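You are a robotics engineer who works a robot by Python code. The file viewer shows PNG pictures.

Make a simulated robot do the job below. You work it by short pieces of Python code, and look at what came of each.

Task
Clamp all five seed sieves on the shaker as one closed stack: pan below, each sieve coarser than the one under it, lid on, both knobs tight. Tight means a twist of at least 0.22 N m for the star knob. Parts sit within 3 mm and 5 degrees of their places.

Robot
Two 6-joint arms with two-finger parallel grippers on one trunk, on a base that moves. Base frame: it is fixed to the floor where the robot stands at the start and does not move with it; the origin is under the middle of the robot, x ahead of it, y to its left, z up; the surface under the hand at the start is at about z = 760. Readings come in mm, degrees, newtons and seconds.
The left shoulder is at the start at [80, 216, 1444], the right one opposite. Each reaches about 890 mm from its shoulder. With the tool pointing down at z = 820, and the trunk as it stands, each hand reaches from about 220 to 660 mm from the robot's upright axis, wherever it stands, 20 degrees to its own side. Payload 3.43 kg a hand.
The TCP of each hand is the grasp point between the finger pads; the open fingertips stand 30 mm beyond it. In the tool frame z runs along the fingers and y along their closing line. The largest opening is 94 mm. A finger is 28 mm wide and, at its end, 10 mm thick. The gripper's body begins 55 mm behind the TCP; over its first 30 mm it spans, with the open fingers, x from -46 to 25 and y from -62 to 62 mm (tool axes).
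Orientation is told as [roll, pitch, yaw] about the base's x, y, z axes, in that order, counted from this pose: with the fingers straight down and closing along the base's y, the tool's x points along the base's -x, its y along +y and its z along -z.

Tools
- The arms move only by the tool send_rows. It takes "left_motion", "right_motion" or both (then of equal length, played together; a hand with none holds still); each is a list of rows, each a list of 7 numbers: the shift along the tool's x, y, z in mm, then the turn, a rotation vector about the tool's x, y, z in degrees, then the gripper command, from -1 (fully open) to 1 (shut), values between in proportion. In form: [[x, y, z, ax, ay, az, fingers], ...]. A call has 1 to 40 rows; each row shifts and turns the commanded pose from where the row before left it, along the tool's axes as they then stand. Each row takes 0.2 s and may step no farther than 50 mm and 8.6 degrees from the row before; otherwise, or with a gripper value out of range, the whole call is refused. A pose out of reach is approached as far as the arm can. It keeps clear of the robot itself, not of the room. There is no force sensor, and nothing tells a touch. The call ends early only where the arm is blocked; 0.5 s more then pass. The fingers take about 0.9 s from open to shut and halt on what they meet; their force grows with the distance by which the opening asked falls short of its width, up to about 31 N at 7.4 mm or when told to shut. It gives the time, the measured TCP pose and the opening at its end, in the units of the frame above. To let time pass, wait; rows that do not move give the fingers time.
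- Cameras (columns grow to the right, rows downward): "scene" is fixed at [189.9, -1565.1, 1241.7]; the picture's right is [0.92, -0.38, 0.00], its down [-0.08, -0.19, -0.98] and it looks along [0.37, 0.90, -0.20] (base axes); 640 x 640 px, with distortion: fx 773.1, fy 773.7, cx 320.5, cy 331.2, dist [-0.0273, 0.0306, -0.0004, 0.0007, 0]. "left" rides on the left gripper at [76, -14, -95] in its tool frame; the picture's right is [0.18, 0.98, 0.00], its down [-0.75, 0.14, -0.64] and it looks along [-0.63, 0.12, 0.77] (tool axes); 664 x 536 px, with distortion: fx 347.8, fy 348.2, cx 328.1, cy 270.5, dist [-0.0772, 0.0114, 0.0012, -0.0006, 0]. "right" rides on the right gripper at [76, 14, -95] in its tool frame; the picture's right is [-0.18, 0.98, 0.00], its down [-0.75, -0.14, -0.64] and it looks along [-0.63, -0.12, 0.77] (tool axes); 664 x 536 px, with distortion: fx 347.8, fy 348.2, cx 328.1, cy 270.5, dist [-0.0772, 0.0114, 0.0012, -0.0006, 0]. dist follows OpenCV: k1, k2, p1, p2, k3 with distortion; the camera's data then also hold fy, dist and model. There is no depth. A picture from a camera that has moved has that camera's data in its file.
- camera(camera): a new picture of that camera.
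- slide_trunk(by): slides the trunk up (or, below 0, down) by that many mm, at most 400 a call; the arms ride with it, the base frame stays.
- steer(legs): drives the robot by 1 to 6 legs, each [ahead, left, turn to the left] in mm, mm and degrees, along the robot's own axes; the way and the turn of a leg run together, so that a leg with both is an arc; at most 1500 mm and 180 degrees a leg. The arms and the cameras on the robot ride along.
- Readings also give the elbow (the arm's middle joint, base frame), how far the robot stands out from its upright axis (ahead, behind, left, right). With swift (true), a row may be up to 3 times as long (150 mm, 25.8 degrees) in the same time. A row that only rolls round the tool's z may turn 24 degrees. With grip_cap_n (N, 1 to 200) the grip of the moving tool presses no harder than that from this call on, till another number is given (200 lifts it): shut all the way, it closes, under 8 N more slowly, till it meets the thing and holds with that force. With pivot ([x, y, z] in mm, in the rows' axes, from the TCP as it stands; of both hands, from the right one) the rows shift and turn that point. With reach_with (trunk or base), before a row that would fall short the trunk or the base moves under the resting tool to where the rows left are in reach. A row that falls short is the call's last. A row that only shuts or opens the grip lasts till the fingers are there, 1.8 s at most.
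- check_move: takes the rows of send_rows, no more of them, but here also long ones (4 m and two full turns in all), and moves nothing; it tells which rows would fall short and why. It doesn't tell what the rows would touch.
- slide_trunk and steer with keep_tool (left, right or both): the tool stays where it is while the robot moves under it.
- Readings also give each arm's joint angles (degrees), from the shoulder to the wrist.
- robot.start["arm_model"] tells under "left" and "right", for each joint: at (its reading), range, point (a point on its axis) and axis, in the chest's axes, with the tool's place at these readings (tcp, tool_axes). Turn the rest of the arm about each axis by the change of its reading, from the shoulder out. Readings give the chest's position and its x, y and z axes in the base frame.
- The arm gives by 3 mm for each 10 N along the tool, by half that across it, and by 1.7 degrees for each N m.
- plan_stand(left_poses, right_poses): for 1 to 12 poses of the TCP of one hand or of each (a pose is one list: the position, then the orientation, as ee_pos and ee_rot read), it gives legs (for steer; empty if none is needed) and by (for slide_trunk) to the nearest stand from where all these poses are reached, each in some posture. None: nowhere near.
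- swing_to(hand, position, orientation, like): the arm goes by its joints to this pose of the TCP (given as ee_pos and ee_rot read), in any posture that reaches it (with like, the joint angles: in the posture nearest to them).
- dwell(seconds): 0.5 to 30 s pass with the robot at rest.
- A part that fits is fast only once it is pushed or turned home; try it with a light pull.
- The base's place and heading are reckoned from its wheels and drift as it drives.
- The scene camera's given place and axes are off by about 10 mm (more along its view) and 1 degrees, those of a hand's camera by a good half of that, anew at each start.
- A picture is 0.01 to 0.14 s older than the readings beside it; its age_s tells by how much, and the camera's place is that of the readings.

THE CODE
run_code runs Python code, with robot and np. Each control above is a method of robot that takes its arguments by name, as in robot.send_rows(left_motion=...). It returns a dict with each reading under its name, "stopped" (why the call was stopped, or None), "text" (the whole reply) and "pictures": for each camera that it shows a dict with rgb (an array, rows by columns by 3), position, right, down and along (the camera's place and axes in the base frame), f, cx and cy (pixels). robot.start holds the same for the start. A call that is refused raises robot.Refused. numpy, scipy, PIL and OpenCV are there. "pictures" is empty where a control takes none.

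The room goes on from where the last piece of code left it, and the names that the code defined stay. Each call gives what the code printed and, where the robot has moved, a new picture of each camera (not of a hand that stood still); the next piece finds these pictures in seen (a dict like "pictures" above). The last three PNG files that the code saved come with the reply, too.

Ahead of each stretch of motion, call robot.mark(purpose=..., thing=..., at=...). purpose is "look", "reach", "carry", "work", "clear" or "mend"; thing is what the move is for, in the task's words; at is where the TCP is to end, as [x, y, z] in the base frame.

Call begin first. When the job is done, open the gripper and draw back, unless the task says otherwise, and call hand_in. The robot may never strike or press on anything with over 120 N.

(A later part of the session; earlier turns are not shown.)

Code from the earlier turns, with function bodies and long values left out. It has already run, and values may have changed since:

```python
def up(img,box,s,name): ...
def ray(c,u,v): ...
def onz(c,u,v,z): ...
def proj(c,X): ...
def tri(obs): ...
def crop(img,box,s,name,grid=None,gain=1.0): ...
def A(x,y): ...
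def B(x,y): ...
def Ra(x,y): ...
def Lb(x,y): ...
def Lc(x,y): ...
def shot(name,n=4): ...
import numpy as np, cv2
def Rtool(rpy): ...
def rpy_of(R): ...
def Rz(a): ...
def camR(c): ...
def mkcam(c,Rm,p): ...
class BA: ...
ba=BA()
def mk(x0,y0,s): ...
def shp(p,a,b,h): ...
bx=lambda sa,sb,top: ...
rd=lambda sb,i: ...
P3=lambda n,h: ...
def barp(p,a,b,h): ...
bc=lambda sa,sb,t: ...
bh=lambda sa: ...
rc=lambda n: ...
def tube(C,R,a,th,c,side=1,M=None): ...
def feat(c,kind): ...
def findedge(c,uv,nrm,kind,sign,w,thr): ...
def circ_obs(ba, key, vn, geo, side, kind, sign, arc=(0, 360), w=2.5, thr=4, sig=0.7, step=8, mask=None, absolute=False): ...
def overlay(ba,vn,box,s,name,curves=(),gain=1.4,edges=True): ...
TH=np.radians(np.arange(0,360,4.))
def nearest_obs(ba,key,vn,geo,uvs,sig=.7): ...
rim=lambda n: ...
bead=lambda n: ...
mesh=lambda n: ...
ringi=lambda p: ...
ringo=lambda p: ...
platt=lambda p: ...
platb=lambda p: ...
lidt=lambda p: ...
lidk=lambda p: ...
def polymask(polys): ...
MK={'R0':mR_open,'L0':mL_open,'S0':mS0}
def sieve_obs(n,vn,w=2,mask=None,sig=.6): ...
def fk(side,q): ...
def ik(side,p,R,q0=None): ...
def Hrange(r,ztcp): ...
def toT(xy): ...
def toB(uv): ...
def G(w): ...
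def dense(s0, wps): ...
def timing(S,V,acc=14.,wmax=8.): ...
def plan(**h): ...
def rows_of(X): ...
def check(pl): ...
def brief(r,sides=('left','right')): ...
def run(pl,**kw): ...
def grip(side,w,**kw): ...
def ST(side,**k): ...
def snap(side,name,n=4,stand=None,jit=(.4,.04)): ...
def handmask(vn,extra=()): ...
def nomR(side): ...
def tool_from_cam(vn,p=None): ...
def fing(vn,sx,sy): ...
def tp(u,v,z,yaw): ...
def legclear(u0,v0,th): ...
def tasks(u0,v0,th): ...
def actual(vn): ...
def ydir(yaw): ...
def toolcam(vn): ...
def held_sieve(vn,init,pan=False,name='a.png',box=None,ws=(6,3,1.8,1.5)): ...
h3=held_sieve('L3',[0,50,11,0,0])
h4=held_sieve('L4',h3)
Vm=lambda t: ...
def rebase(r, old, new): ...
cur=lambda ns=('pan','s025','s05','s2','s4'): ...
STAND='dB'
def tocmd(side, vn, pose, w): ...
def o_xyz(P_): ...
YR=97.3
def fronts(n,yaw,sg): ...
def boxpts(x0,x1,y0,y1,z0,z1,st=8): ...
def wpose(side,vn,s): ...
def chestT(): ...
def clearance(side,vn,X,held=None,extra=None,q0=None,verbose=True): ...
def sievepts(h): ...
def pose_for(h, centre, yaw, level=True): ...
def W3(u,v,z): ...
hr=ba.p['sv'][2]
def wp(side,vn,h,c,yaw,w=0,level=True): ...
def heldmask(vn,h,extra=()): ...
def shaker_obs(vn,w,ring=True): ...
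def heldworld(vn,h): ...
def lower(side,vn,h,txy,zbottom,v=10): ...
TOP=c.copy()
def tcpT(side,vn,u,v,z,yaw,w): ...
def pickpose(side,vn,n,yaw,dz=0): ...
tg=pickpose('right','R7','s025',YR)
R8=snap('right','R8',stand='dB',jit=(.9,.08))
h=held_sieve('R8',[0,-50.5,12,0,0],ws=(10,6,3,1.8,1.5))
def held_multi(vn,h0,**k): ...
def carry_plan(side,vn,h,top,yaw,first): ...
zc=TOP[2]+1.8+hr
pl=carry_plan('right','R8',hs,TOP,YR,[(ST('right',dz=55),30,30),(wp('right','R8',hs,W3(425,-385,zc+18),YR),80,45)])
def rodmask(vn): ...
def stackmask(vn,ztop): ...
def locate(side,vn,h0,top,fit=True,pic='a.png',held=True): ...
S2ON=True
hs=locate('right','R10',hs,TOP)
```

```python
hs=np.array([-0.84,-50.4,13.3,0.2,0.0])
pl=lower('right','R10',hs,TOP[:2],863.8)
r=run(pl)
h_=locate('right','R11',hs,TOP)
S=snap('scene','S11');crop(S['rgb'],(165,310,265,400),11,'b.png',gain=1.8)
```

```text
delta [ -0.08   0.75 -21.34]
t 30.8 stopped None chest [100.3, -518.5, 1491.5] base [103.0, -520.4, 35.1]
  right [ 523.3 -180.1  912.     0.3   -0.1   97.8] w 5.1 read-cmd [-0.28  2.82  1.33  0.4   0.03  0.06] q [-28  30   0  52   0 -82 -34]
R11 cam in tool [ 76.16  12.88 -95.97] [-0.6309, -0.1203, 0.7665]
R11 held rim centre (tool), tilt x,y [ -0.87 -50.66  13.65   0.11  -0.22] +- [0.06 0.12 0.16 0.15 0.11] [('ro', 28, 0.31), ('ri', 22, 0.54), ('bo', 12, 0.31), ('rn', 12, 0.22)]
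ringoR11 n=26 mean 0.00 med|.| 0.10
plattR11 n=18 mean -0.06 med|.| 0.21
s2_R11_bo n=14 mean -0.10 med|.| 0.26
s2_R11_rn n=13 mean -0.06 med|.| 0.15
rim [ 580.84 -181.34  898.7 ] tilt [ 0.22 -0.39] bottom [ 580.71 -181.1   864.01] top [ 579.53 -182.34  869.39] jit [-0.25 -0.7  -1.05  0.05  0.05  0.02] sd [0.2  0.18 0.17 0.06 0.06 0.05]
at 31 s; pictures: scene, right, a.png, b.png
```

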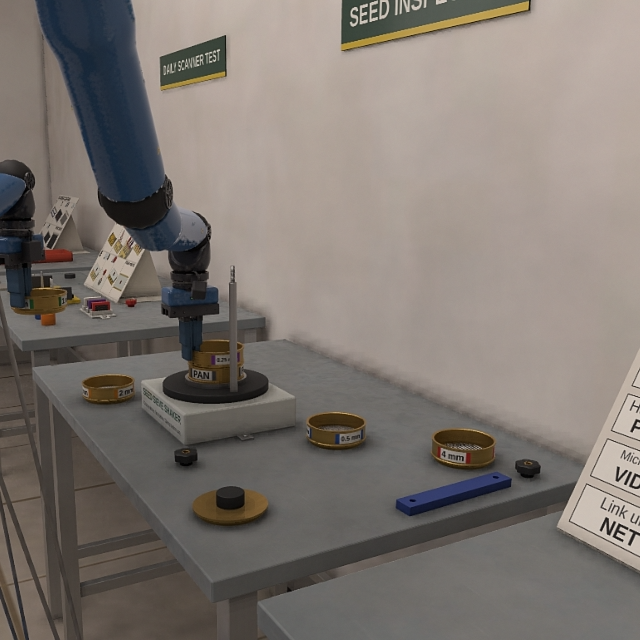

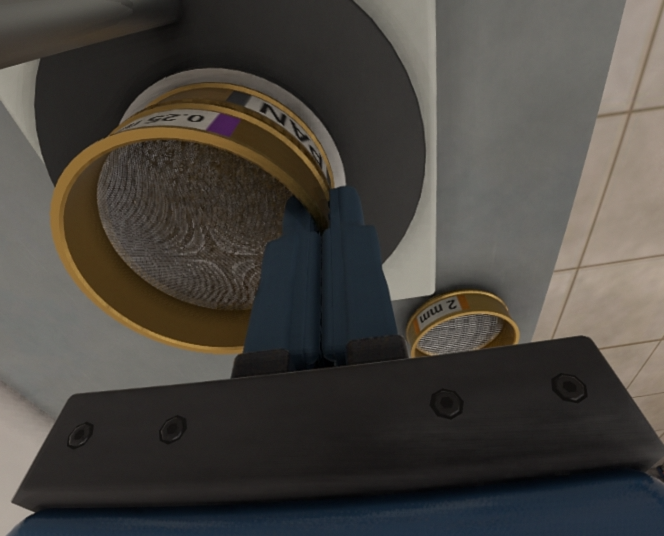

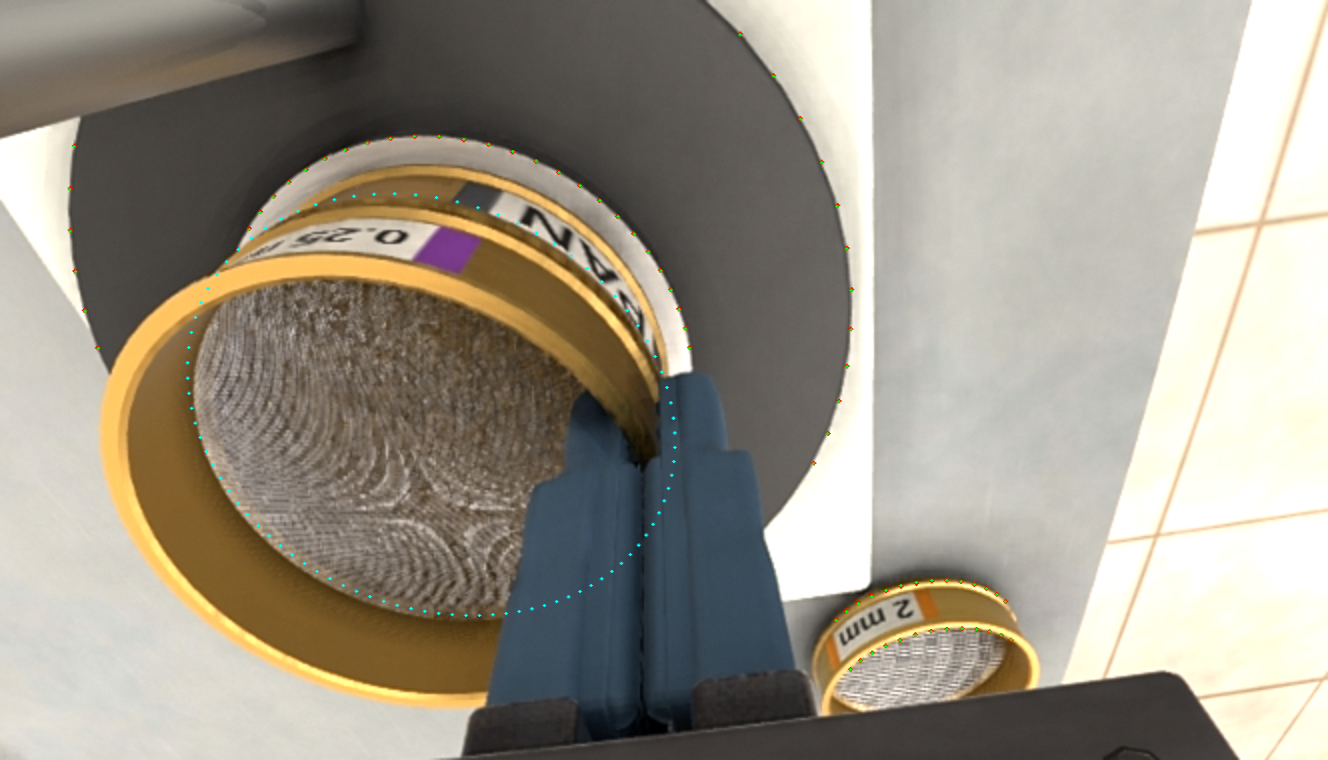

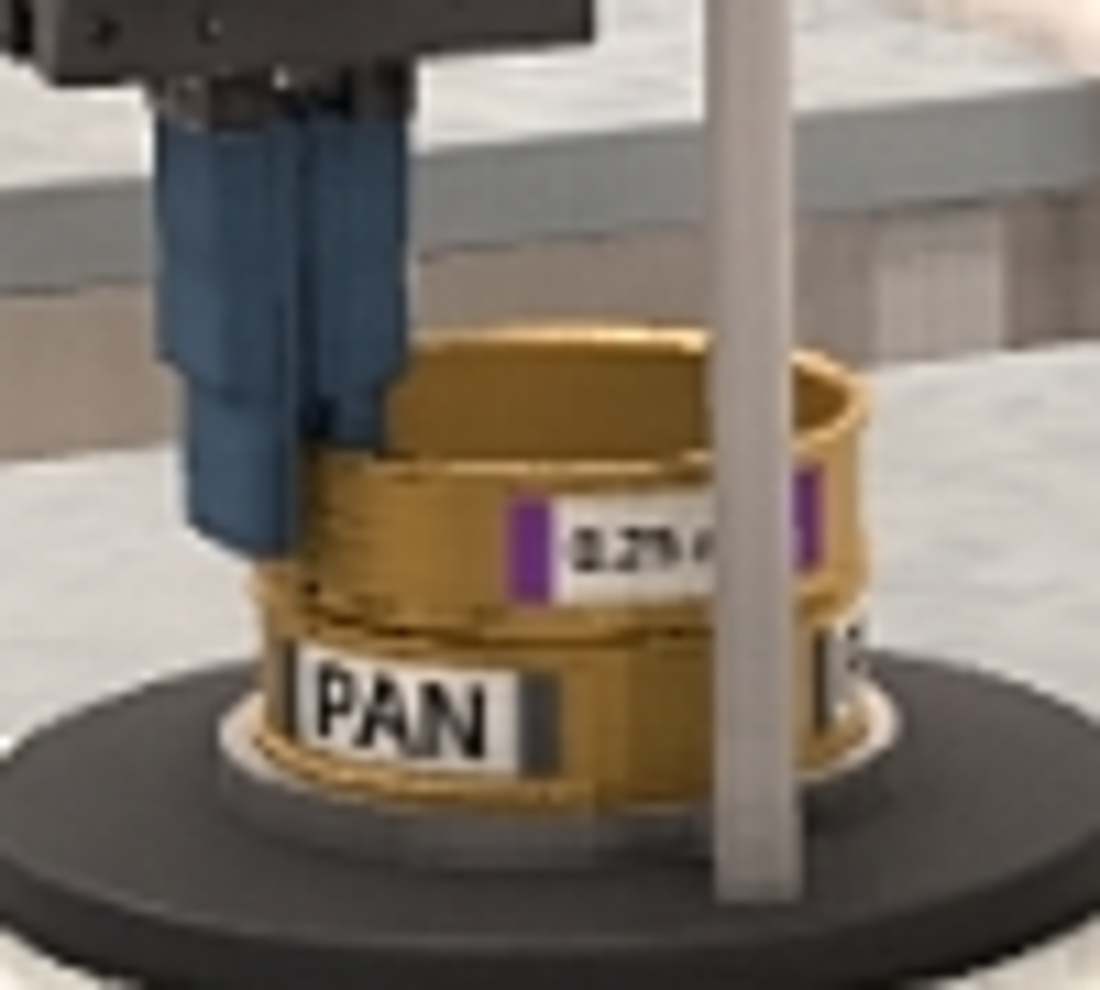

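```python
robot.mark(purpose='clear',thing='0.25 mm seed sieve',at=[float(x) for x in ST('right',dz=40)[:3]])
r=grip('right',28)
h_=locate('right','R12',h_,TOP)
TOP=heldworld('R12',h_)[0];STACK={'s025':TOP.copy()}
tg=pickpose('right','R12','s05',YR)
zt_=actual('R12')[2]
pl=plan(right=[(ST('right',dz=45),18,25),(tcpT('right','R12',440,-270,zt_+43,YR,28),50,40),(tcpT('right','R12',450,-440,zt_+10,YR,28),80,45),(pickpose('right','R12','s05',YR,65),30,42),(tg,0,18)])
check(pl);clearance('right','R12',pl['right']);print(pl['right'].round(0)[:,:3].tolist())
```

```text
t 31.6 stopped None chest [100.1, -518.6, 1491.5] base [103.0, -520.4, 35.1]
  right [ 523.9 -180.   912.1    0.3   -0.1   97.8] w 28.1 read-cmd [0.32 2.92 1.43 0.4  0.03 0.06] q [-28  30   0  52   0 -82 -34]
R12 cam in tool [ 76.41  14.72 -94.66] [-0.6318, -0.1198, 0.7658]
R12 held rim centre (tool), tilt x,y [ -1.21 -49.91  14.71   0.7    0.33] +- [0.05 0.06 0.1  0.12 0.11] [('ro', 29, 0.4), ('ri', 17, 0.3), ('bo', 16, 0.7), ('rn', 19, 0.32)]
ringoR12 n=31 mean -0.04 med|.| 0.10
plattR12 n=17 mean 0.07 med|.| 0.19
s2_R12_bo n=7 mean -0.03 med|.| 0.05
s2_R12_rn n=5 mean -0.07 med|.| 0.08
rim [ 579.81 -181.77  897.37] tilt [-0.47  0.06] bottom [ 580.09 -181.8   862.68] top [ 579.53 -182.34  869.39] jit [ 0.62 -1.   -0.19  0.01  0.   -0.04] sd [0.21 0.2  0.18 0.06 0.06 0.06]
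rows {'right': 16} every row is in reach
rod clearance {'body': 31, 'cam': 35, 'fing': 63, 'fore': 48} q min [-32.   2.   0.  20.  -0. -97. -63.   0.] max [  0.  35.   0.  94.  -0. -56. -31.   0.]
[[524.0, -183.0, 911.0], [524.0, -183.0, 917.0], [524.0, -183.0, 937.0], [507.0, -189.0, 955.0], [477.0, -214.0, 952.0], [474.0, -255.0, 944.0], [482.0, -297.0, 936.0], [497.0, -336.0, 926.0], [526.0, -363.0, 914.0], [564.0, -374.0, 903.0], [603.0, -375.0, 892.0], [642.0, -375.0, 881.0], [676.0, -376.0, 867.0], [687.0, -376.0, 845.0], [687.0, -376.0, 827.0], [687.0, -376.0, 811.0], [687.0, -376.0, 804.0]]
at 32 s; pictures: scene, right, a.png
```

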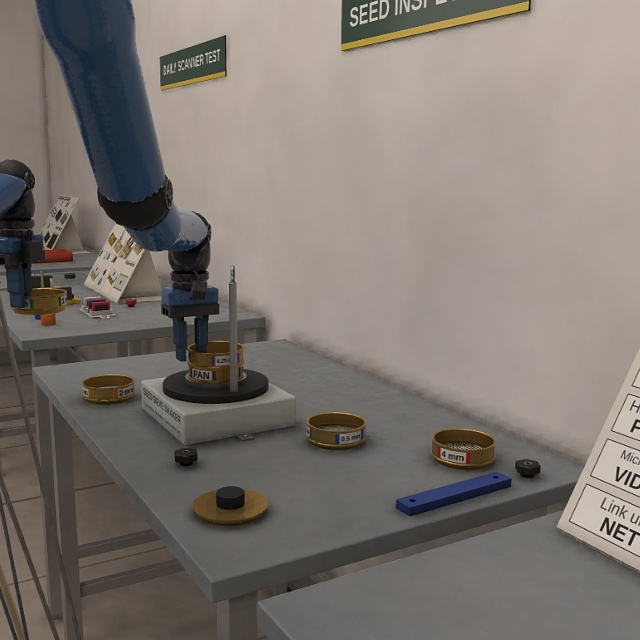

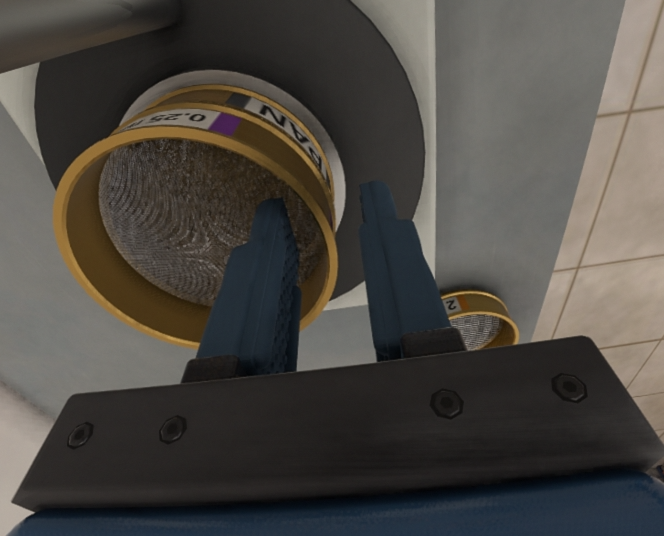

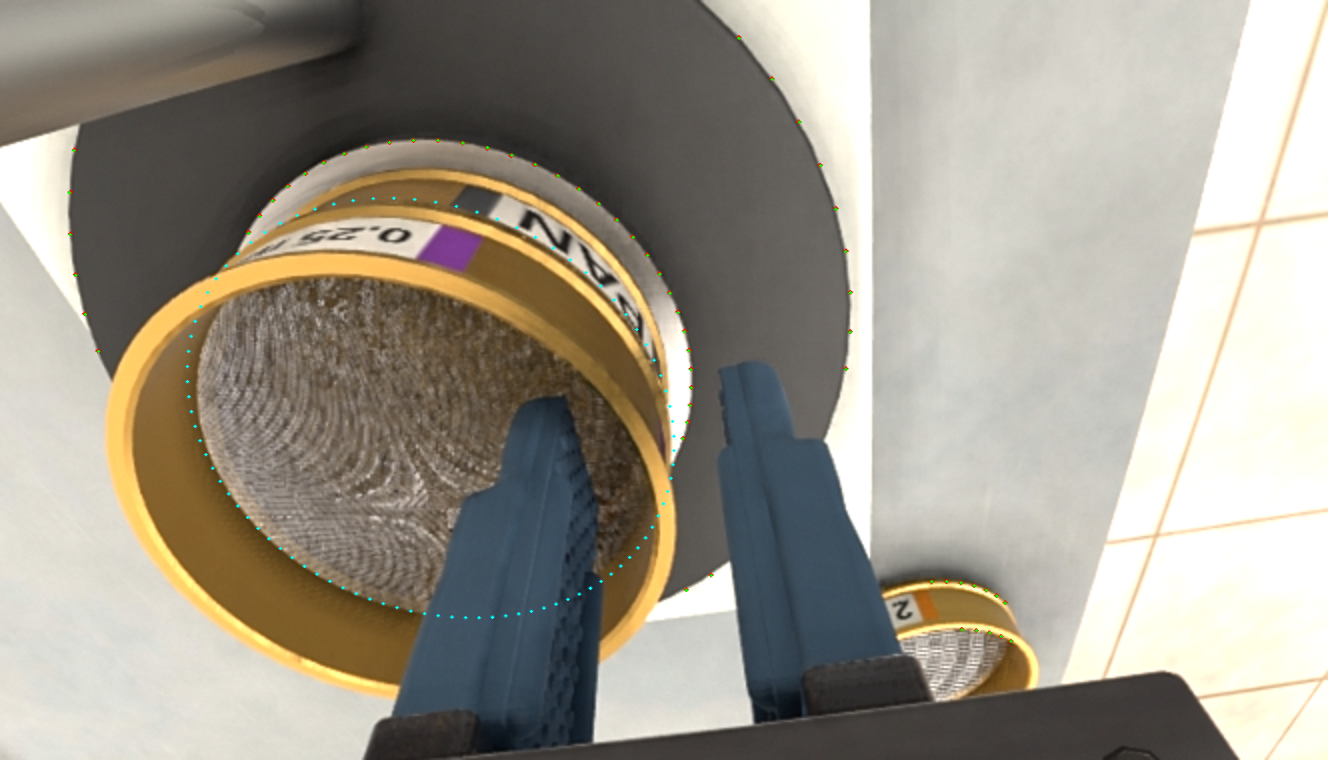

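```python
robot.mark(purpose='reach',thing='0.5 mm seed sieve',at=[float(x) for x in tg[:3]])
r=run(pl)
R13=snap('right','R13',stand='dB',jit=(.9,.08))
h=held_sieve('R13',[0,-50.5,12,0,0],ws=(10,6,3,1.8,1.5))
```

```text
t 35.3 stopped None chest [100.4, -518.4, 1491.5] base [103.0, -520.3, 35.1]
  right [ 686.1 -374.3  804.7   -0.1    0.4   97.7] w 28.1 read-cmd [-1.08  1.43  0.72  0.25  0.31 -0.13] q [  0  36   0  20   0 -56 -62]
R13 cam in tool [ 75.68  12.91 -93.3 ] [-0.6328, -0.1183, 0.7653]
R13 held rim centre (tool), tilt x,y [  0.04 -51.27  10.62   0.26  -0.11] +- [0.05 0.05 0.09 0.1  0.1 ] [('ro', 29, 0.3), ('ri', 18, 0.5), ('bo', 20, 0.3), ('rn', 23, 0.32)]
at 35 s; pictures: scene, right, a.png
```

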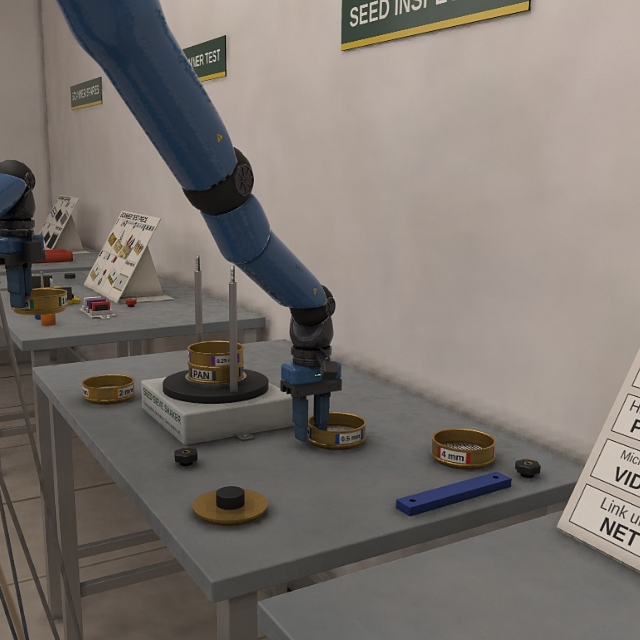

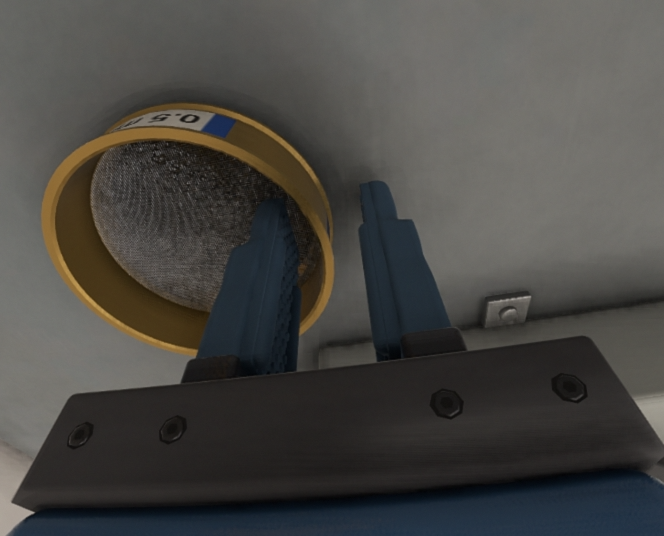

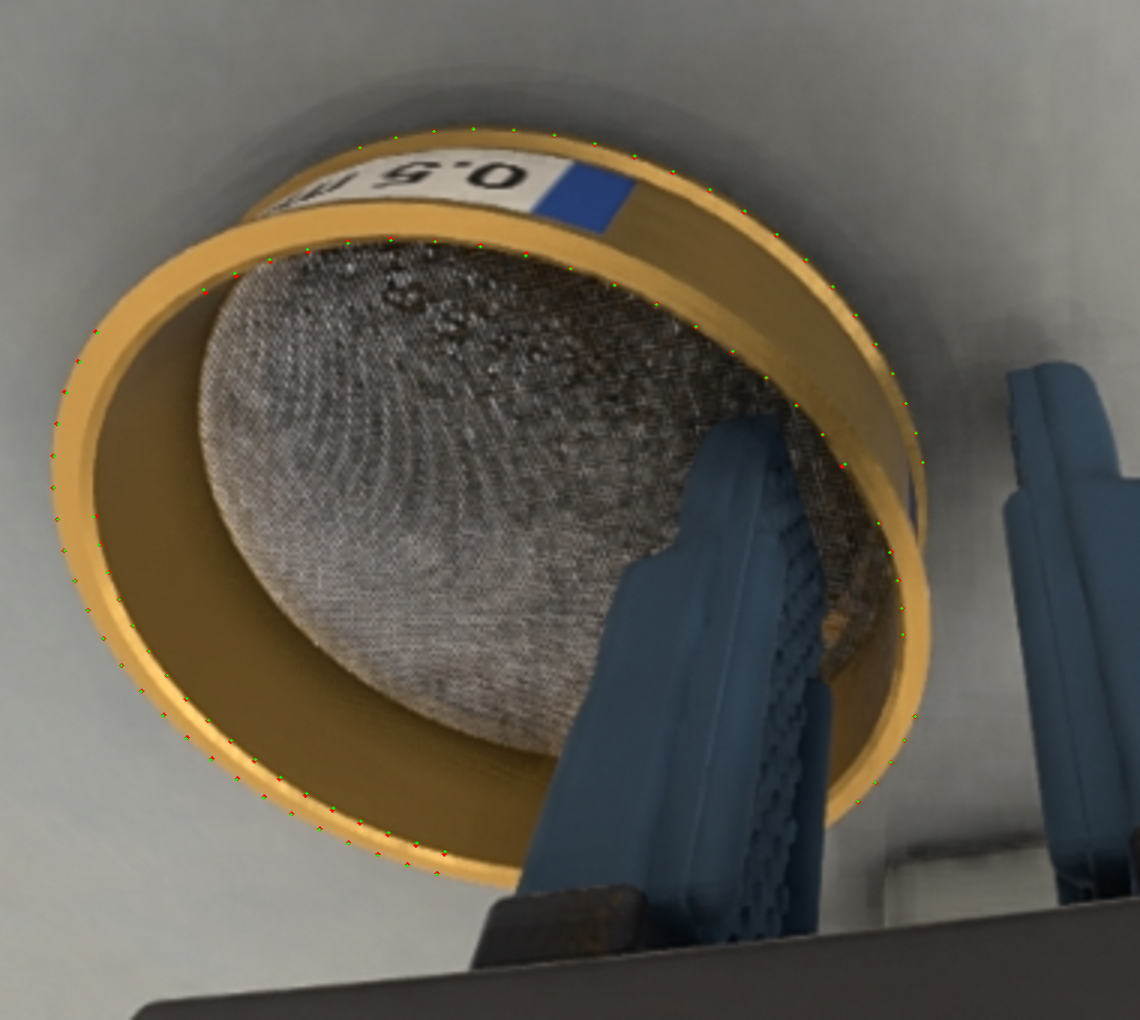

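```python
MK['R13']=handmask('R13')
for w in (3,1.8):
    sieve_obs('s05','R13',w);ba.solve(free=['j_R13'])
r=grip('right',0)
R14=snap('right','R14',stand='dB',jit=(.9,.08))
hs=held_multi('R14',h)
zc=TOP[2]+1.8+hr;aim=np.r_[(TOP[:2]+ba.p['sh'][:2])/2,TOP[2]]
pl=carry_plan('right','R13',hs,aim,YR,[(ST('right',dz=50),30,30),(wp('right','R13',hs,W3(425,-440,zc+14),YR),110,45)])
check(pl);cl=clearance('right','R13',pl['right'],sievepts(hs));print(pl['right'].round(0)[:,:3].tolist())
if min(cl.values())>=20 and 4.5<r['right_width']<5.8:
    robot.mark(purpose='carry',thing='0.5 mm seed sieve',at=[float(x) for x in pl['right'][-1,:3]-[0,0,21]])
    r=run(pl)
    h_=locate('right','R15',hs,TOP)
```

```text
t 36.3 stopped None chest [100.3, -518.6, 1491.5] base [103.0, -520.4, 35.1]
  right [ 685.9 -374.3  804.5   -0.1    0.4   97.7] w 5.2 read-cmd [-1.28  1.43  0.52  0.25  0.31 -0.13] q [  0  36   0  20   0 -56 -62]
R14 cam in tool [ 75.69  12.81 -93.4 ] [-0.6323, -0.1181, 0.7656]
R14 held rim centre (tool), tilt x,y [ -0.67 -50.34  10.69   0.05  -0.35] +- [0.05 0.12 0.16 0.14 0.1 ] [('ro', 28, 0.28), ('ri', 22, 0.69), ('bo', 16, 0.1), ('rn', 13, 0.3)]
rows {'right': 18} every row is in reach
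rod clearance {'body': 30, 'cam': 36, 'held': 23, 'fing': 68, 'fore': 70} q min [ -37.   -4.    0.   21.   -0. -103.  -63.    0.] max [  0.  35.   0. 105.  -0. -56. -26.   0.]
[[687.0, -376.0, 804.0], [687.0, -376.0, 811.0], [687.0, -376.0, 831.0], [670.0, -376.0, 859.0], [631.0, -377.0, 876.0], [590.0, -379.0, 893.0], [549.0, -380.0, 909.0], [508.0, -381.0, 925.0], [470.0, -373.0, 940.0], [440.0, -351.0, 953.0], [425.0, -318.0, 960.0], [423.0, -283.0, 962.0], [423.0, -249.0, 963.0], [428.0, -217.0, 963.0], [449.0, -197.0, 963.0], [473.0, -191.0, 961.0], [497.0, -187.0, 959.0], [517.0, -184.0, 958.0], [523.0, -183.0, 957.0]]
t 40.4 stopped None chest [100.4, -518.5, 1491.5] base [103.0, -520.4, 35.1]
  right [ 525.1 -181.   957.9    0.     0.3   97.7] w 5.2 read-cmd [ 1.62  1.69  0.44  0.26  0.13 -0.21] q [-28  29   0  63   0 -92 -34]
R15 cam in tool [ 76.33  13.08 -94.5 ] [-0.6299, -0.1188, 0.7675]
R15 held rim centre (tool), tilt x,y [ -0.73 -50.4   10.88  -0.01  -0.34] +- [0.06 0.11 0.15 0.14 0.1 ] [('ro', 28, 0.31), ('ri', 22, 0.61), ('bo', 14, 0.1), ('rn', 13, 0.38)]
ringoR15 n=30 mean -0.03 med|.| 0.12
plattR15 n=18 mean -0.01 med|.| 0.14
s2_R15_ro n=14 mean 0.10 med|.| 0.09
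s2_R15_ri n=16 mean -0.09 med|.| 0.10
s2_R15_bo n=14 mean -0.23 med|.| 0.14
s2_R15_rn n=13 mean 0.02 med|.| 0.07
rim [ 582.14 -182.69  947.14] tilt [ 0.01 -0.07] bottom [ 582.13 -182.65  912.45] top [ 579.81 -181.77  897.37] jit [-0.24 -0.59  0.02  0.08  0.07 -0.02] sd [0.23 0.2  0.22 0.05 0.06 0.04]
at 40 s; pictures: scene, right, a.png
```

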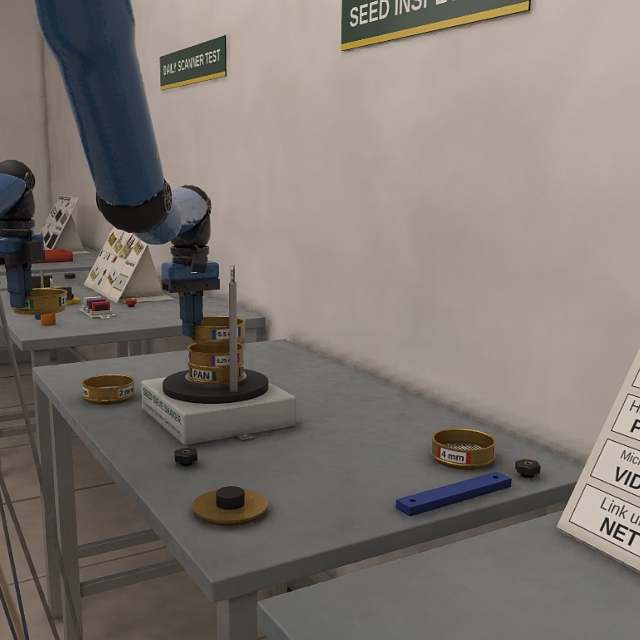

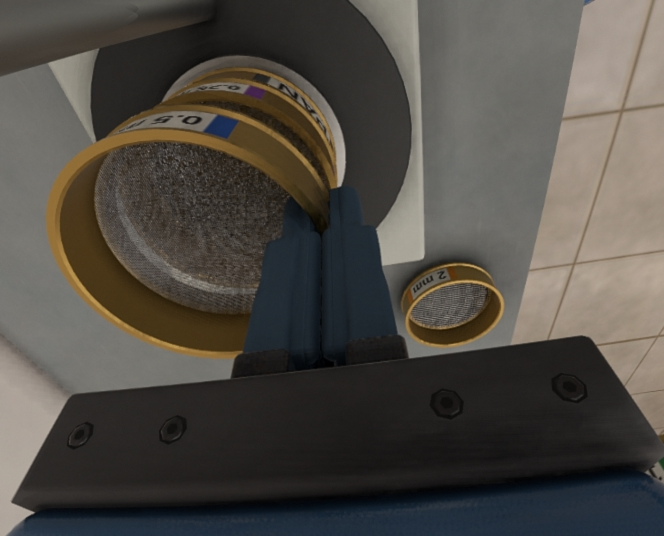

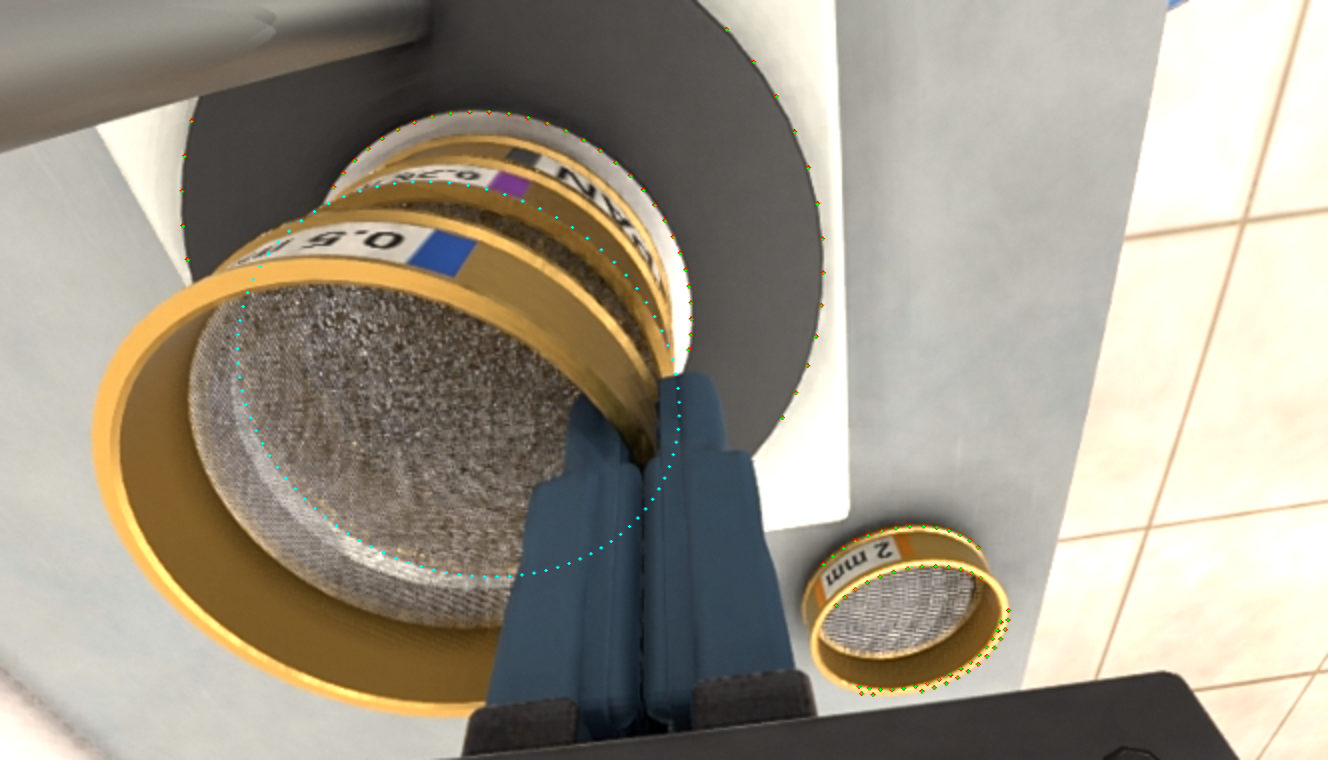

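```python
def trackerr(vn):
    a=actual(vn);return np.r_[np.array(o_xyz(a[:3]))-ba.views[vn]['cmd'][:3],a[3:5]-ba.views[vn]['cmd'][3:5],a[5]-ba.p[STAND][3]-ba.views[vn]['cmd'][5]]
for vn in('R2','R3','R4','R5','R6','R7','R8','R10','R11','R12','R13','R15'): print(vn,trackerr(vn))
```

```text
R2 [ 1.25  1.21 -1.15  0.35 -0.01  0.1 ]
R3 [0.99 2.85 0.53 0.38 0.03 0.01]
R4 [ 0.56  3.21 -0.05  0.39  0.05 -0.05]
R5 [0.04 2.47 2.2  0.33 0.04 0.14]
R6 [ 0.74  2.77  1.21  0.09 -0.06  0.11]
R7 [ 0.75  2.11 -0.22  0.26 -0.05  0.11]
R8 [-0.01  2.09 -0.14  0.29  0.    0.02]
R10 [-0.1   1.15  1.    0.27 -0.11 -0.02]
R11 [ 0.97  2.29  1.66  0.39 -0.07 -0.05]
R12 [ 0.73  1.63  1.36  0.35 -0.09 -0.07]
R13 [-0.02  1.71 -0.13  0.3   0.18 -0.15]
R15 [ 2.54  0.98  0.3   0.25  0.1  -0.21]
at 40 s; pictures: none, as the robot has not moved
```

```python
r=robot.dwell(seconds=0.5);brief(r,('right',))
h_=locate('right','R16',hs,TOP,pic=None);print(trackerr('R16'))
```

```text
t 40.9 stopped None chest [100.5, -518.3, 1491.5] base [103.0, -520.4, 35.1]
  right [ 524.8 -180.9  957.8    0.     0.4   97.7] w 5.2 read-cmd [ 1.32  1.79  0.34  0.26  0.23 -0.21] q [-28  29   0  63   0 -92 -34]
R16 cam in tool [ 76.48  13.18 -94.37] [-0.631, -0.1188, 0.7667]
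R16 held rim centre (tool), tilt x,y [ -0.73 -50.45  10.93  -0.03  -0.35] +- [0.06 0.12 0.16 0.14 0.11] [('ro', 28, 0.28), ('ri', 22, 0.69), ('bo', 13, 0.2), ('rn', 13, 0.43)]
ringoR16 n=30 mean -0.05 med|.| 0.14
plattR16 n=18 mean 0.02 med|.| 0.10
s2_R16_ro n=14 mean 0.08 med|.| 0.09
s2_R16_ri n=16 mean -0.09 med|.| 0.19
s2_R16_bo n=14 mean -0.26 med|.| 0.18
s2_R16_rn n=13 mean 0.00 med|.| 0.07
rim [ 581.84 -182.6   946.93] tilt [ 0.03 -0.05] bottom [ 581.82 -182.56  912.24] top [ 579.81 -181.77  897.37] jit [-0.2  -0.55 -0.01  0.07  0.07 -0.01] sd [0.23 0.2  0.22 0.05 0.06 0.04]
[ 2.19  1.07  0.14  0.25  0.13 -0.21]
at 41 s; pictures: scene
```

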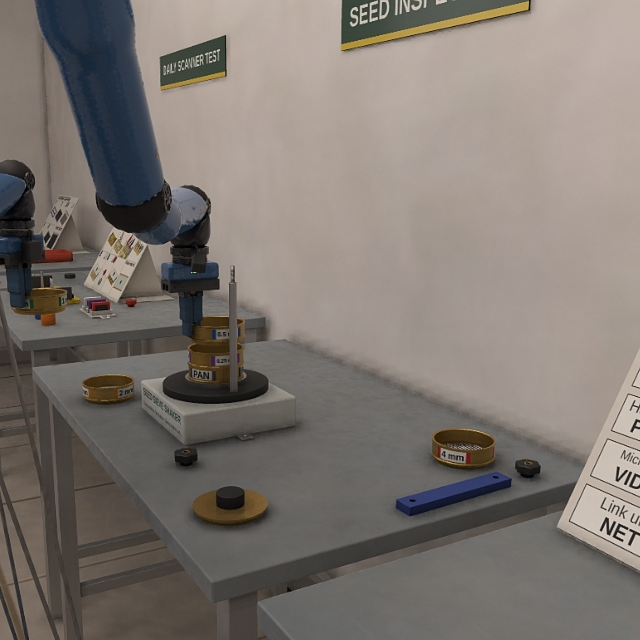

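```python
def step_to(side,vn,h,txy,zbottom,v=10,bias=(0,0)):
    c,n,b=heldworld(vn,h);d=Rz(-ba.p[STAND][3])@np.r_[txy[0]-b[0]-bias[0],txy[1]-b[1]-bias[1],zbottom-b[2]];print('delta',d)
    return plan(**{side:[(ST(side,dx=d[0],dy=d[1],dz=d[2]),0,v)]})
hs=(hs+h_)/2
r=run(step_to('right','R16',hs,aim[:2],TOP[2]+1.8+2.5,bias=(0.3,0.6)))
h_=locate('right','R17',hs,TOP,pic=None);print(trackerr('R17'))
off=heldworld('R17',hs)[2][:2]-aim[:2];print('off',off)
if np.linalg.norm(off)<1.3:
    r=run(step_to('right','R17',hs,aim[:2]+off*.3,TOP[2]+28-hr-0.3,v=6))
    h_=locate('right','R18',hs,TOP);print(trackerr('R18'))
```

```text
delta [ -2.57   0.01 -10.69]
t 41.7 stopped None chest [100.3, -518.5, 1491.5] base [103.0, -520.4, 35.1]
  right [ 524.1 -180.   948.7    0.     0.4   97.7] w 5.2 read-cmd [ 3.19  2.68  1.93  0.26  0.23 -0.21] q [-29  29   0  61   0 -90 -34]
R17 cam in tool [ 75.35  14.03 -94.38] [-0.6324, -0.1192, 0.7654]
R17 held rim centre (tool), tilt x,y [ -0.81 -50.48  11.04   0.1   -0.35] +- [0.06 0.12 0.16 0.14 0.1 ] [('ro', 28, 0.33), ('ri', 22, 0.58), ('bo', 12, 0.13), ('rn', 14, 0.41)]
ringoR17 n=29 mean -0.04 med|.| 0.10
plattR17 n=18 mean 0.02 med|.| 0.12
s2_R17_ro n=8 mean 0.08 med|.| 0.11
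s2_R17_ri n=9 mean -0.08 med|.| 0.11
s2_R17_bo n=14 mean -0.16 med|.| 0.10
s2_R17_rn n=13 mean 0.03 med|.| 0.06
rim [ 579.59 -181.45  937.18] tilt [-0.07 -0.1 ] bottom [ 579.63 -181.39  902.49] top [ 579.81 -181.77  897.37] jit [-0.75 -1.45 -0.57 -0.01  0.05  0.04] sd [0.22 0.2  0.21 0.05 0.06 0.04]
[ 2.48  2.1   1.2   0.27  0.1  -0.22]
off [-0.02  0.45]
delta [  0.02  -0.31 -12.33]
t 42.7 stopped None chest [100.2, -518.6, 1491.6] base [103.0, -520.4, 35.1]
  right [ 522.6 -179.7  936.1   -0.1    0.4   97.7] w 5.2 read-cmd [ 1.68  3.29  1.66  0.16  0.23 -0.21] q [-29  29   0  58   0 -88 -34]
R18 cam in tool [ 76.2   15.09 -95.1 ] [-0.6312, -0.1182, 0.7666]
R18 held rim centre (tool), tilt x,y [ -0.73 -50.52  10.96   0.1   -0.41] +- [0.06 0.12 0.16 0.14 0.11] [('ro', 28, 0.29), ('ri', 22, 0.65), ('bo', 15, 0.17), ('rn', 13, 0.4)]
ringoR18 n=28 mean -0.01 med|.| 0.14
plattR18 n=19 mean -0.03 med|.| 0.16
s2_R18_ro n=5 mean 0.04 med|.| 0.07
s2_R18_ri n=4 mean -0.19 med|.| 0.34
s2_R18_bo n=13 mean -0.16 med|.| 0.18
s2_R18_rn n=13 mean -0.04 med|.| 0.16
rim [ 578.34 -181.65  925.32] tilt [-0.17 -0.12] bottom [ 578.44 -181.57  890.63] top [ 579.81 -181.77  897.37] jit [ 0.36 -0.81 -0.66  0.04  0.02 -0.01] sd [0.21 0.19 0.19 0.06 0.06 0.04]
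[ 1.15  2.3   1.51  0.18  0.14 -0.23]
at 43 s; pictures: scene, right, a.png
```

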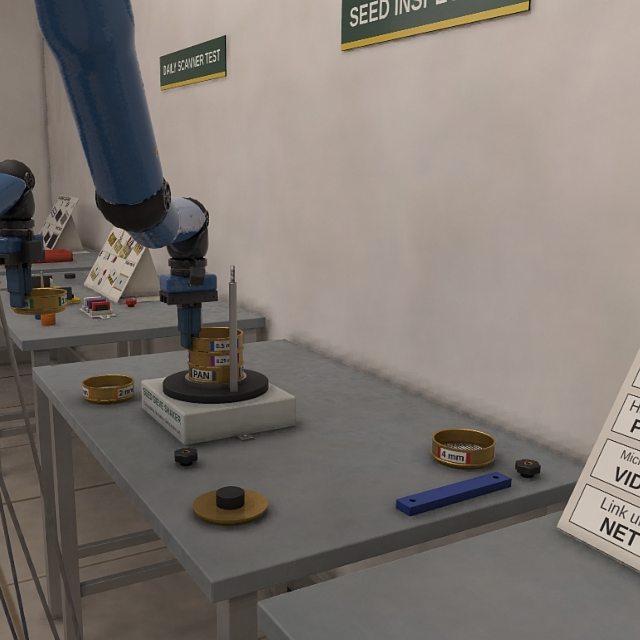

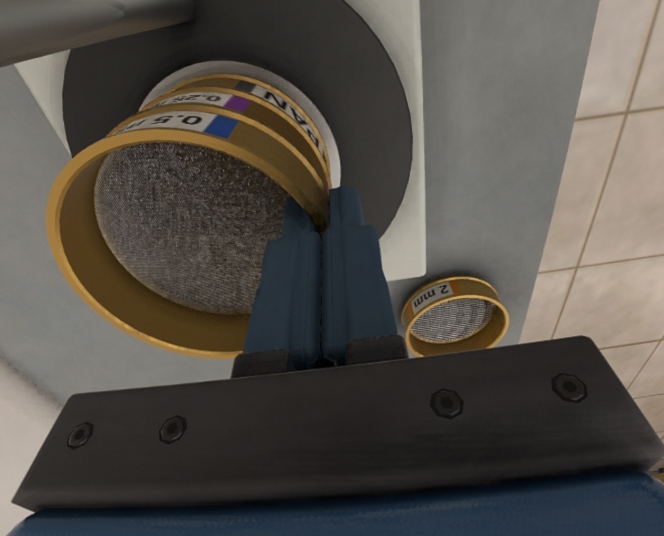

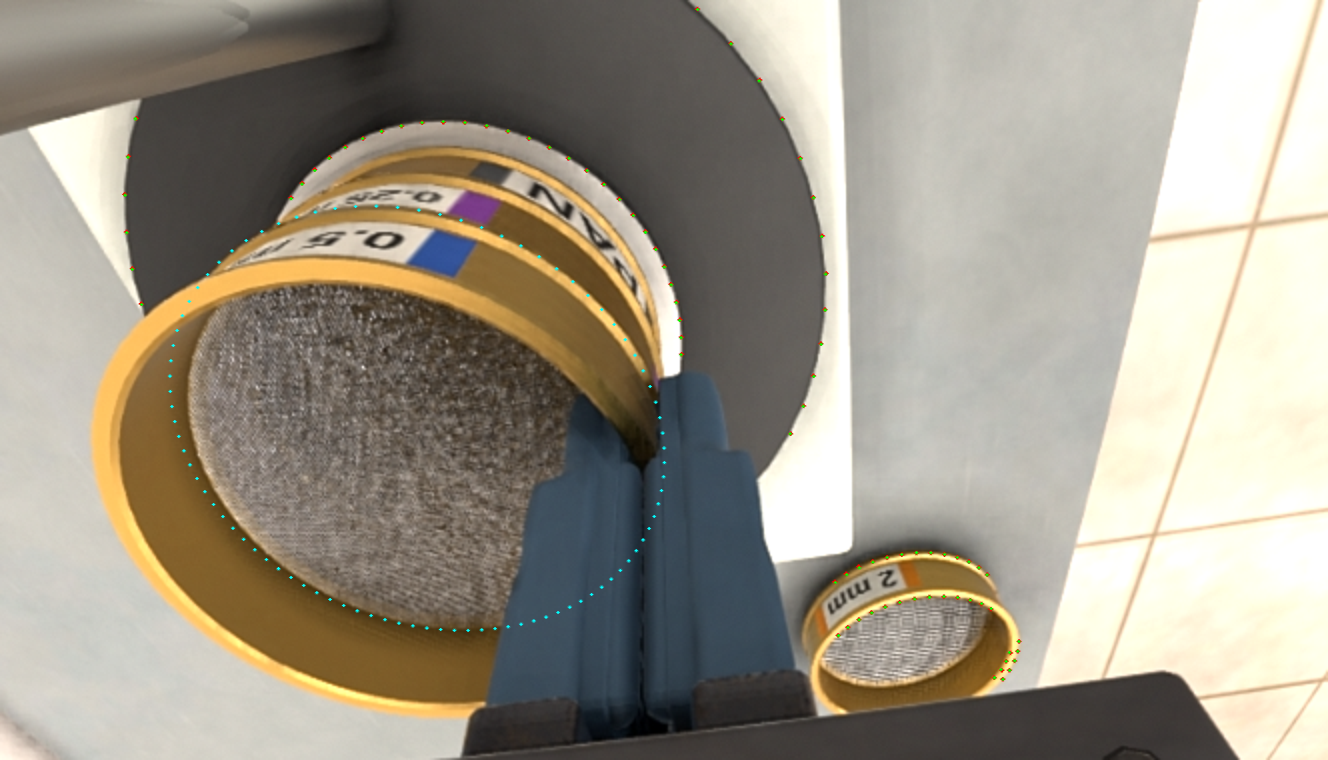

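```python
robot.mark(purpose='clear',thing='0.5 mm seed sieve',at=[float(x) for x in ST('right',dz=40)[:3]])
r=grip('right',28)
h_=locate('right','R19',h_,TOP,pic=None)
TOP=heldworld('R19',h_)[0];STACK['s05']=TOP.copy()
brief(r)
L6=snap('left','L6',stand='dB',jit=(.9,.08));hl=held_sieve('L6',h4,name=None);print(h3,h4,trackerr('L6'))
hl=(hl+h3+h4)/3
YL=-72.7
zt_=actual('R19')[2];zc=TOP[2]+1.8+hr;aim=np.r_[(TOP[:2]+ba.p['sh'][:2])/2,TOP[2]];ut,vt=toT(aim)
w4=pickpose('right','R19','s4',YR,135)
pl=plan(right=[(ST('right',dz=45),18,28),(tcpT('right','R19',440,-270,zt_+43,YR,28),50,45),(tcpT('right','R19',450,-440,zt_+30,YR,28),80,48),(w4,0,48)],
        left=[(wp('left','L6',hl,W3(330,-90,zc+22),-55),40,16),(wp('left','L6',hl,W3(435,vt+6,zc+20),YL),60,35),(wp('left','L6',hl,np.r_[aim[:2],zc+13],YL),0,25)])
check(pl);clearance('right','R19',pl['right']);clearance('left','L6',pl['left'],sievepts(hl))
print([int(np.linalg.norm(a[:2]-b[:2])) for a,b in zip(pl['left'],pl['right'])]);print(pl['left'].round(0)[:,[0,1,2,5]].tolist())
```

```text
t 43.6 stopped None chest [100.2, -518.6, 1491.5] base [103.0, -520.3, 35.1]
  right [ 520.2 -180.   934.2    0.     0.4   98.2] w 28.1 read-cmd [-0.72  2.99 -0.24  0.26  0.23  0.29] q [-29  29   0  58   0 -88 -34]
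R19 cam in tool [ 74.77  13.71 -95.38] [-0.6309, -0.1193, 0.7666]
R19 held rim centre (tool), tilt x,y [ -0.46 -50.33  10.16   0.32  -0.11] +- [0.05 0.06 0.09 0.11 0.1 ] [('ro', 29, 0.4), ('ri', 18, 0.49), ('bo', 14, 0.75), ('rn', 21, 0.38)]
ringoR19 n=30 mean -0.03 med|.| 0.10
plattR19 n=18 mean 0.01 med|.| 0.21
s2_R19_ro n=5 mean 0.17 med|.| 0.23
s2_R19_ri n=4 mean 0.03 med|.| 0.23
s2_R19_bo n=6 mean -0.18 med|.| 0.19
s2_R19_rn n=5 mean 0.03 med|.| 0.16
rim [ 578.04 -181.21  925.42] tilt [-0.41  0.2 ] bottom [ 578.29 -181.33  890.73] top [ 579.81 -181.77  897.37] jit [ 1.38 -1.78  0.33  0.02  0.02  0.01] sd [0.2  0.2  0.2  0.06 0.06 0.04]
t 43.6 stopped None chest [100.2, -518.6, 1491.5] base [103.0, -520.3, 35.1]
  left [237.9  -9.8 997.3  -0.1  -0.1 -45.3] w 5.2 read-cmd [ 0.37  2.49 -1.1  -0.1  -0.1  -0.32] q [  21    0    0  110    0 -110 -101]
  right [ 520.2 -180.   934.2    0.     0.4   98.2] w 28.1 read-cmd [-0.72  2.99 -0.24  0.26  0.23  0.29] q [-29  29   0  58   0 -88 -34]
L6 cam in tool [ 76.41 -14.43 -94.81] [-0.6316, 0.1209, 0.7658]
L6 held rim centre (tool), tilt x,y [-0.04 50.07 11.82 -0.01  0.16] +- [0.06 0.12 0.17 0.14 0.1 ] [('ro', 27, 0.3), ('ri', 21, 0.6), ('bo', 18, 0.1), ('rn', 16, 0.15)]
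[-0.12 50.46 12.24 -0.23 -0.1 ] [-0.1  50.36 12.28 -0.31 -0.08] [ 0.25  2.78 -0.84 -0.   -0.19 -0.19]
rows {'right': 17, 'left': 17} every row is in reach
rod clearance {'body': 29, 'cam': 38, 'fing': 64, 'fore': 64} q min [ -32.    1.    0.   36.   -0. -104.  -86.    0.] max [ 23.  42.   0. 103.   0. -78. -31.   0.]
rod clearance {'body': 29, 'cam': 51, 'held': 22, 'fing': 63, 'fore': 99} q min [ -23.   -2.    0.   77.   -0. -110. -100.    0.] max [  20.   23.    0.  112.   -0. -101.  -84.    0.]
[330, 325, 311, 285, 267, 283, 302, 319, 334, 345, 357, 372, 392, 417, 444, 460, 468, 471]
[[238.0, -12.0, 998.0, -45.0], [241.0, -17.0, 998.0, -46.0], [251.0, -27.0, 998.0, -47.0], [260.0, -38.0, 998.0, -49.0], [270.0, -50.0, 997.0, -51.0], [282.0, -63.0, 997.0, -53.0], [298.0, -80.0, 997.0, -55.0], [317.0, -101.0, 996.0, -58.0], [338.0, -125.0, 996.0, -62.0], [360.0, -148.0, 996.0, -65.0], [382.0, -170.0, 995.0, -68.0], [406.0, -186.0, 994.0, -70.0], [432.0, -194.0, 993.0, -71.0], [456.0, -197.0, 992.0, -72.0], [479.0, -195.0, 991.0, -72.0], [501.0, -193.0, 989.0, -72.0], [518.0, -192.0, 988.0, -72.0], [524.0, -191.0, 988.0, -72.0]]
at 44 s; pictures: scene, right
```

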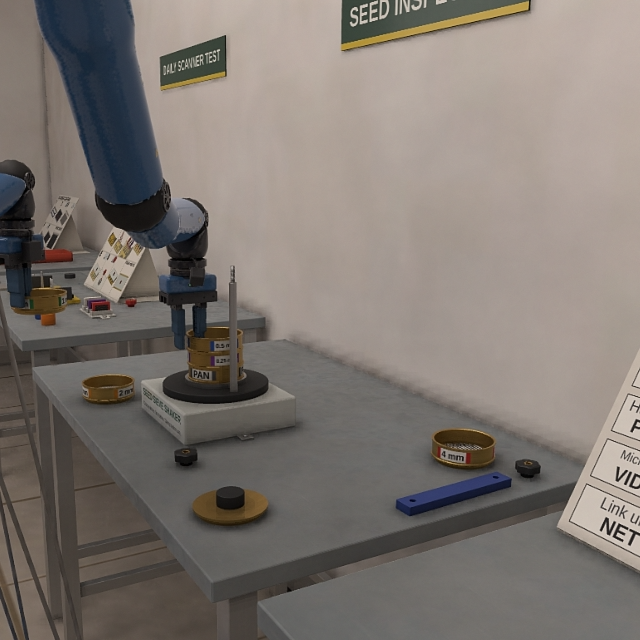

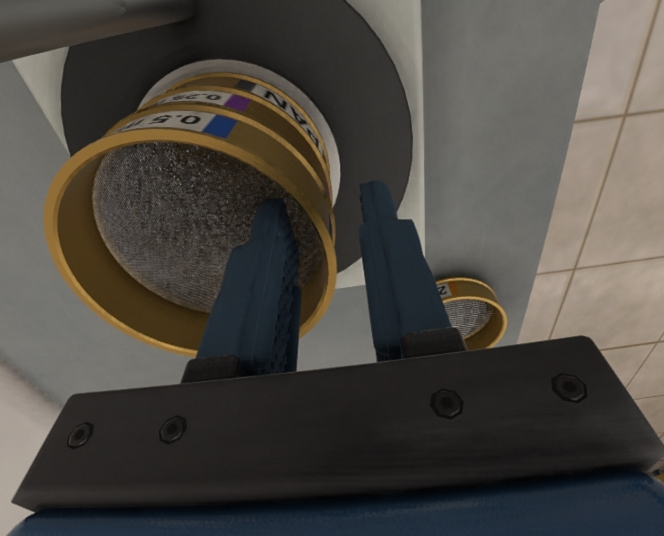

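```python
robot.mark(purpose='carry',thing='1 mm seed sieve',at=[float(x) for x in pl['left'][-1,:3]-[0,0,21]])
r=run(pl)
S2ON=False
h_=locate('left','L7',hl,TOP);print(trackerr('L7'))
R20=snap('right','R20',stand='dB',jit=(.9,.08))
```

```text
t 47.4 stopped None chest [100.4, -518.7, 1491.5] base [102.9, -520.4, 35.1]
  right [ 850.3 -527.9  939.4    0.2   -0.1   97.6] w 28.1 read-cmd [ 0.05  3.56 -0.11  0.4   0.09  0.12] q [ 23  42   0  35   0 -78 -85]
  left [ 521.9 -190.2  986.8   -0.1    0.1  -72.2] w 5.2 read-cmd [-2.33  1.15 -0.96  0.08 -0.1  -0.14] q [ -23   22    0   78    0 -101  -85]
L7 cam in tool [ 75.18 -14.31 -94.04] [-0.6283, 0.1183, 0.7689]
L7 held rim centre (tool), tilt x,y [-0.1  50.32 12.07 -0.05  0.03] +- [0.07 0.13 0.18 0.15 0.11] [('ro', 27, 0.2), ('ri', 21, 0.5), ('bo', 14, 0.1), ('rn', 13, 0.1)]
ringoL7 n=32 mean -0.10 med|.| 0.18
plattL7 n=20 mean 0.13 med|.| 0.10
rim [ 577.02 -183.2   974.13] tilt [ 0.05 -0.32] bottom [ 576.99 -183.01  939.45] top [ 578.04 -181.21  925.42] jit [ 0.77  0.56  0.02  0.01 -0.02  0.01] sd [0.31 0.33 0.29 0.07 0.07 0.08]
[-1.42  1.2  -1.82  0.19  0.09 -0.2 ]
R20 cam in tool [ 75.09  14.   -94.88] [-0.6289, -0.1177, 0.7685]
at 47 s; pictures: scene, right, left, a.png
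```

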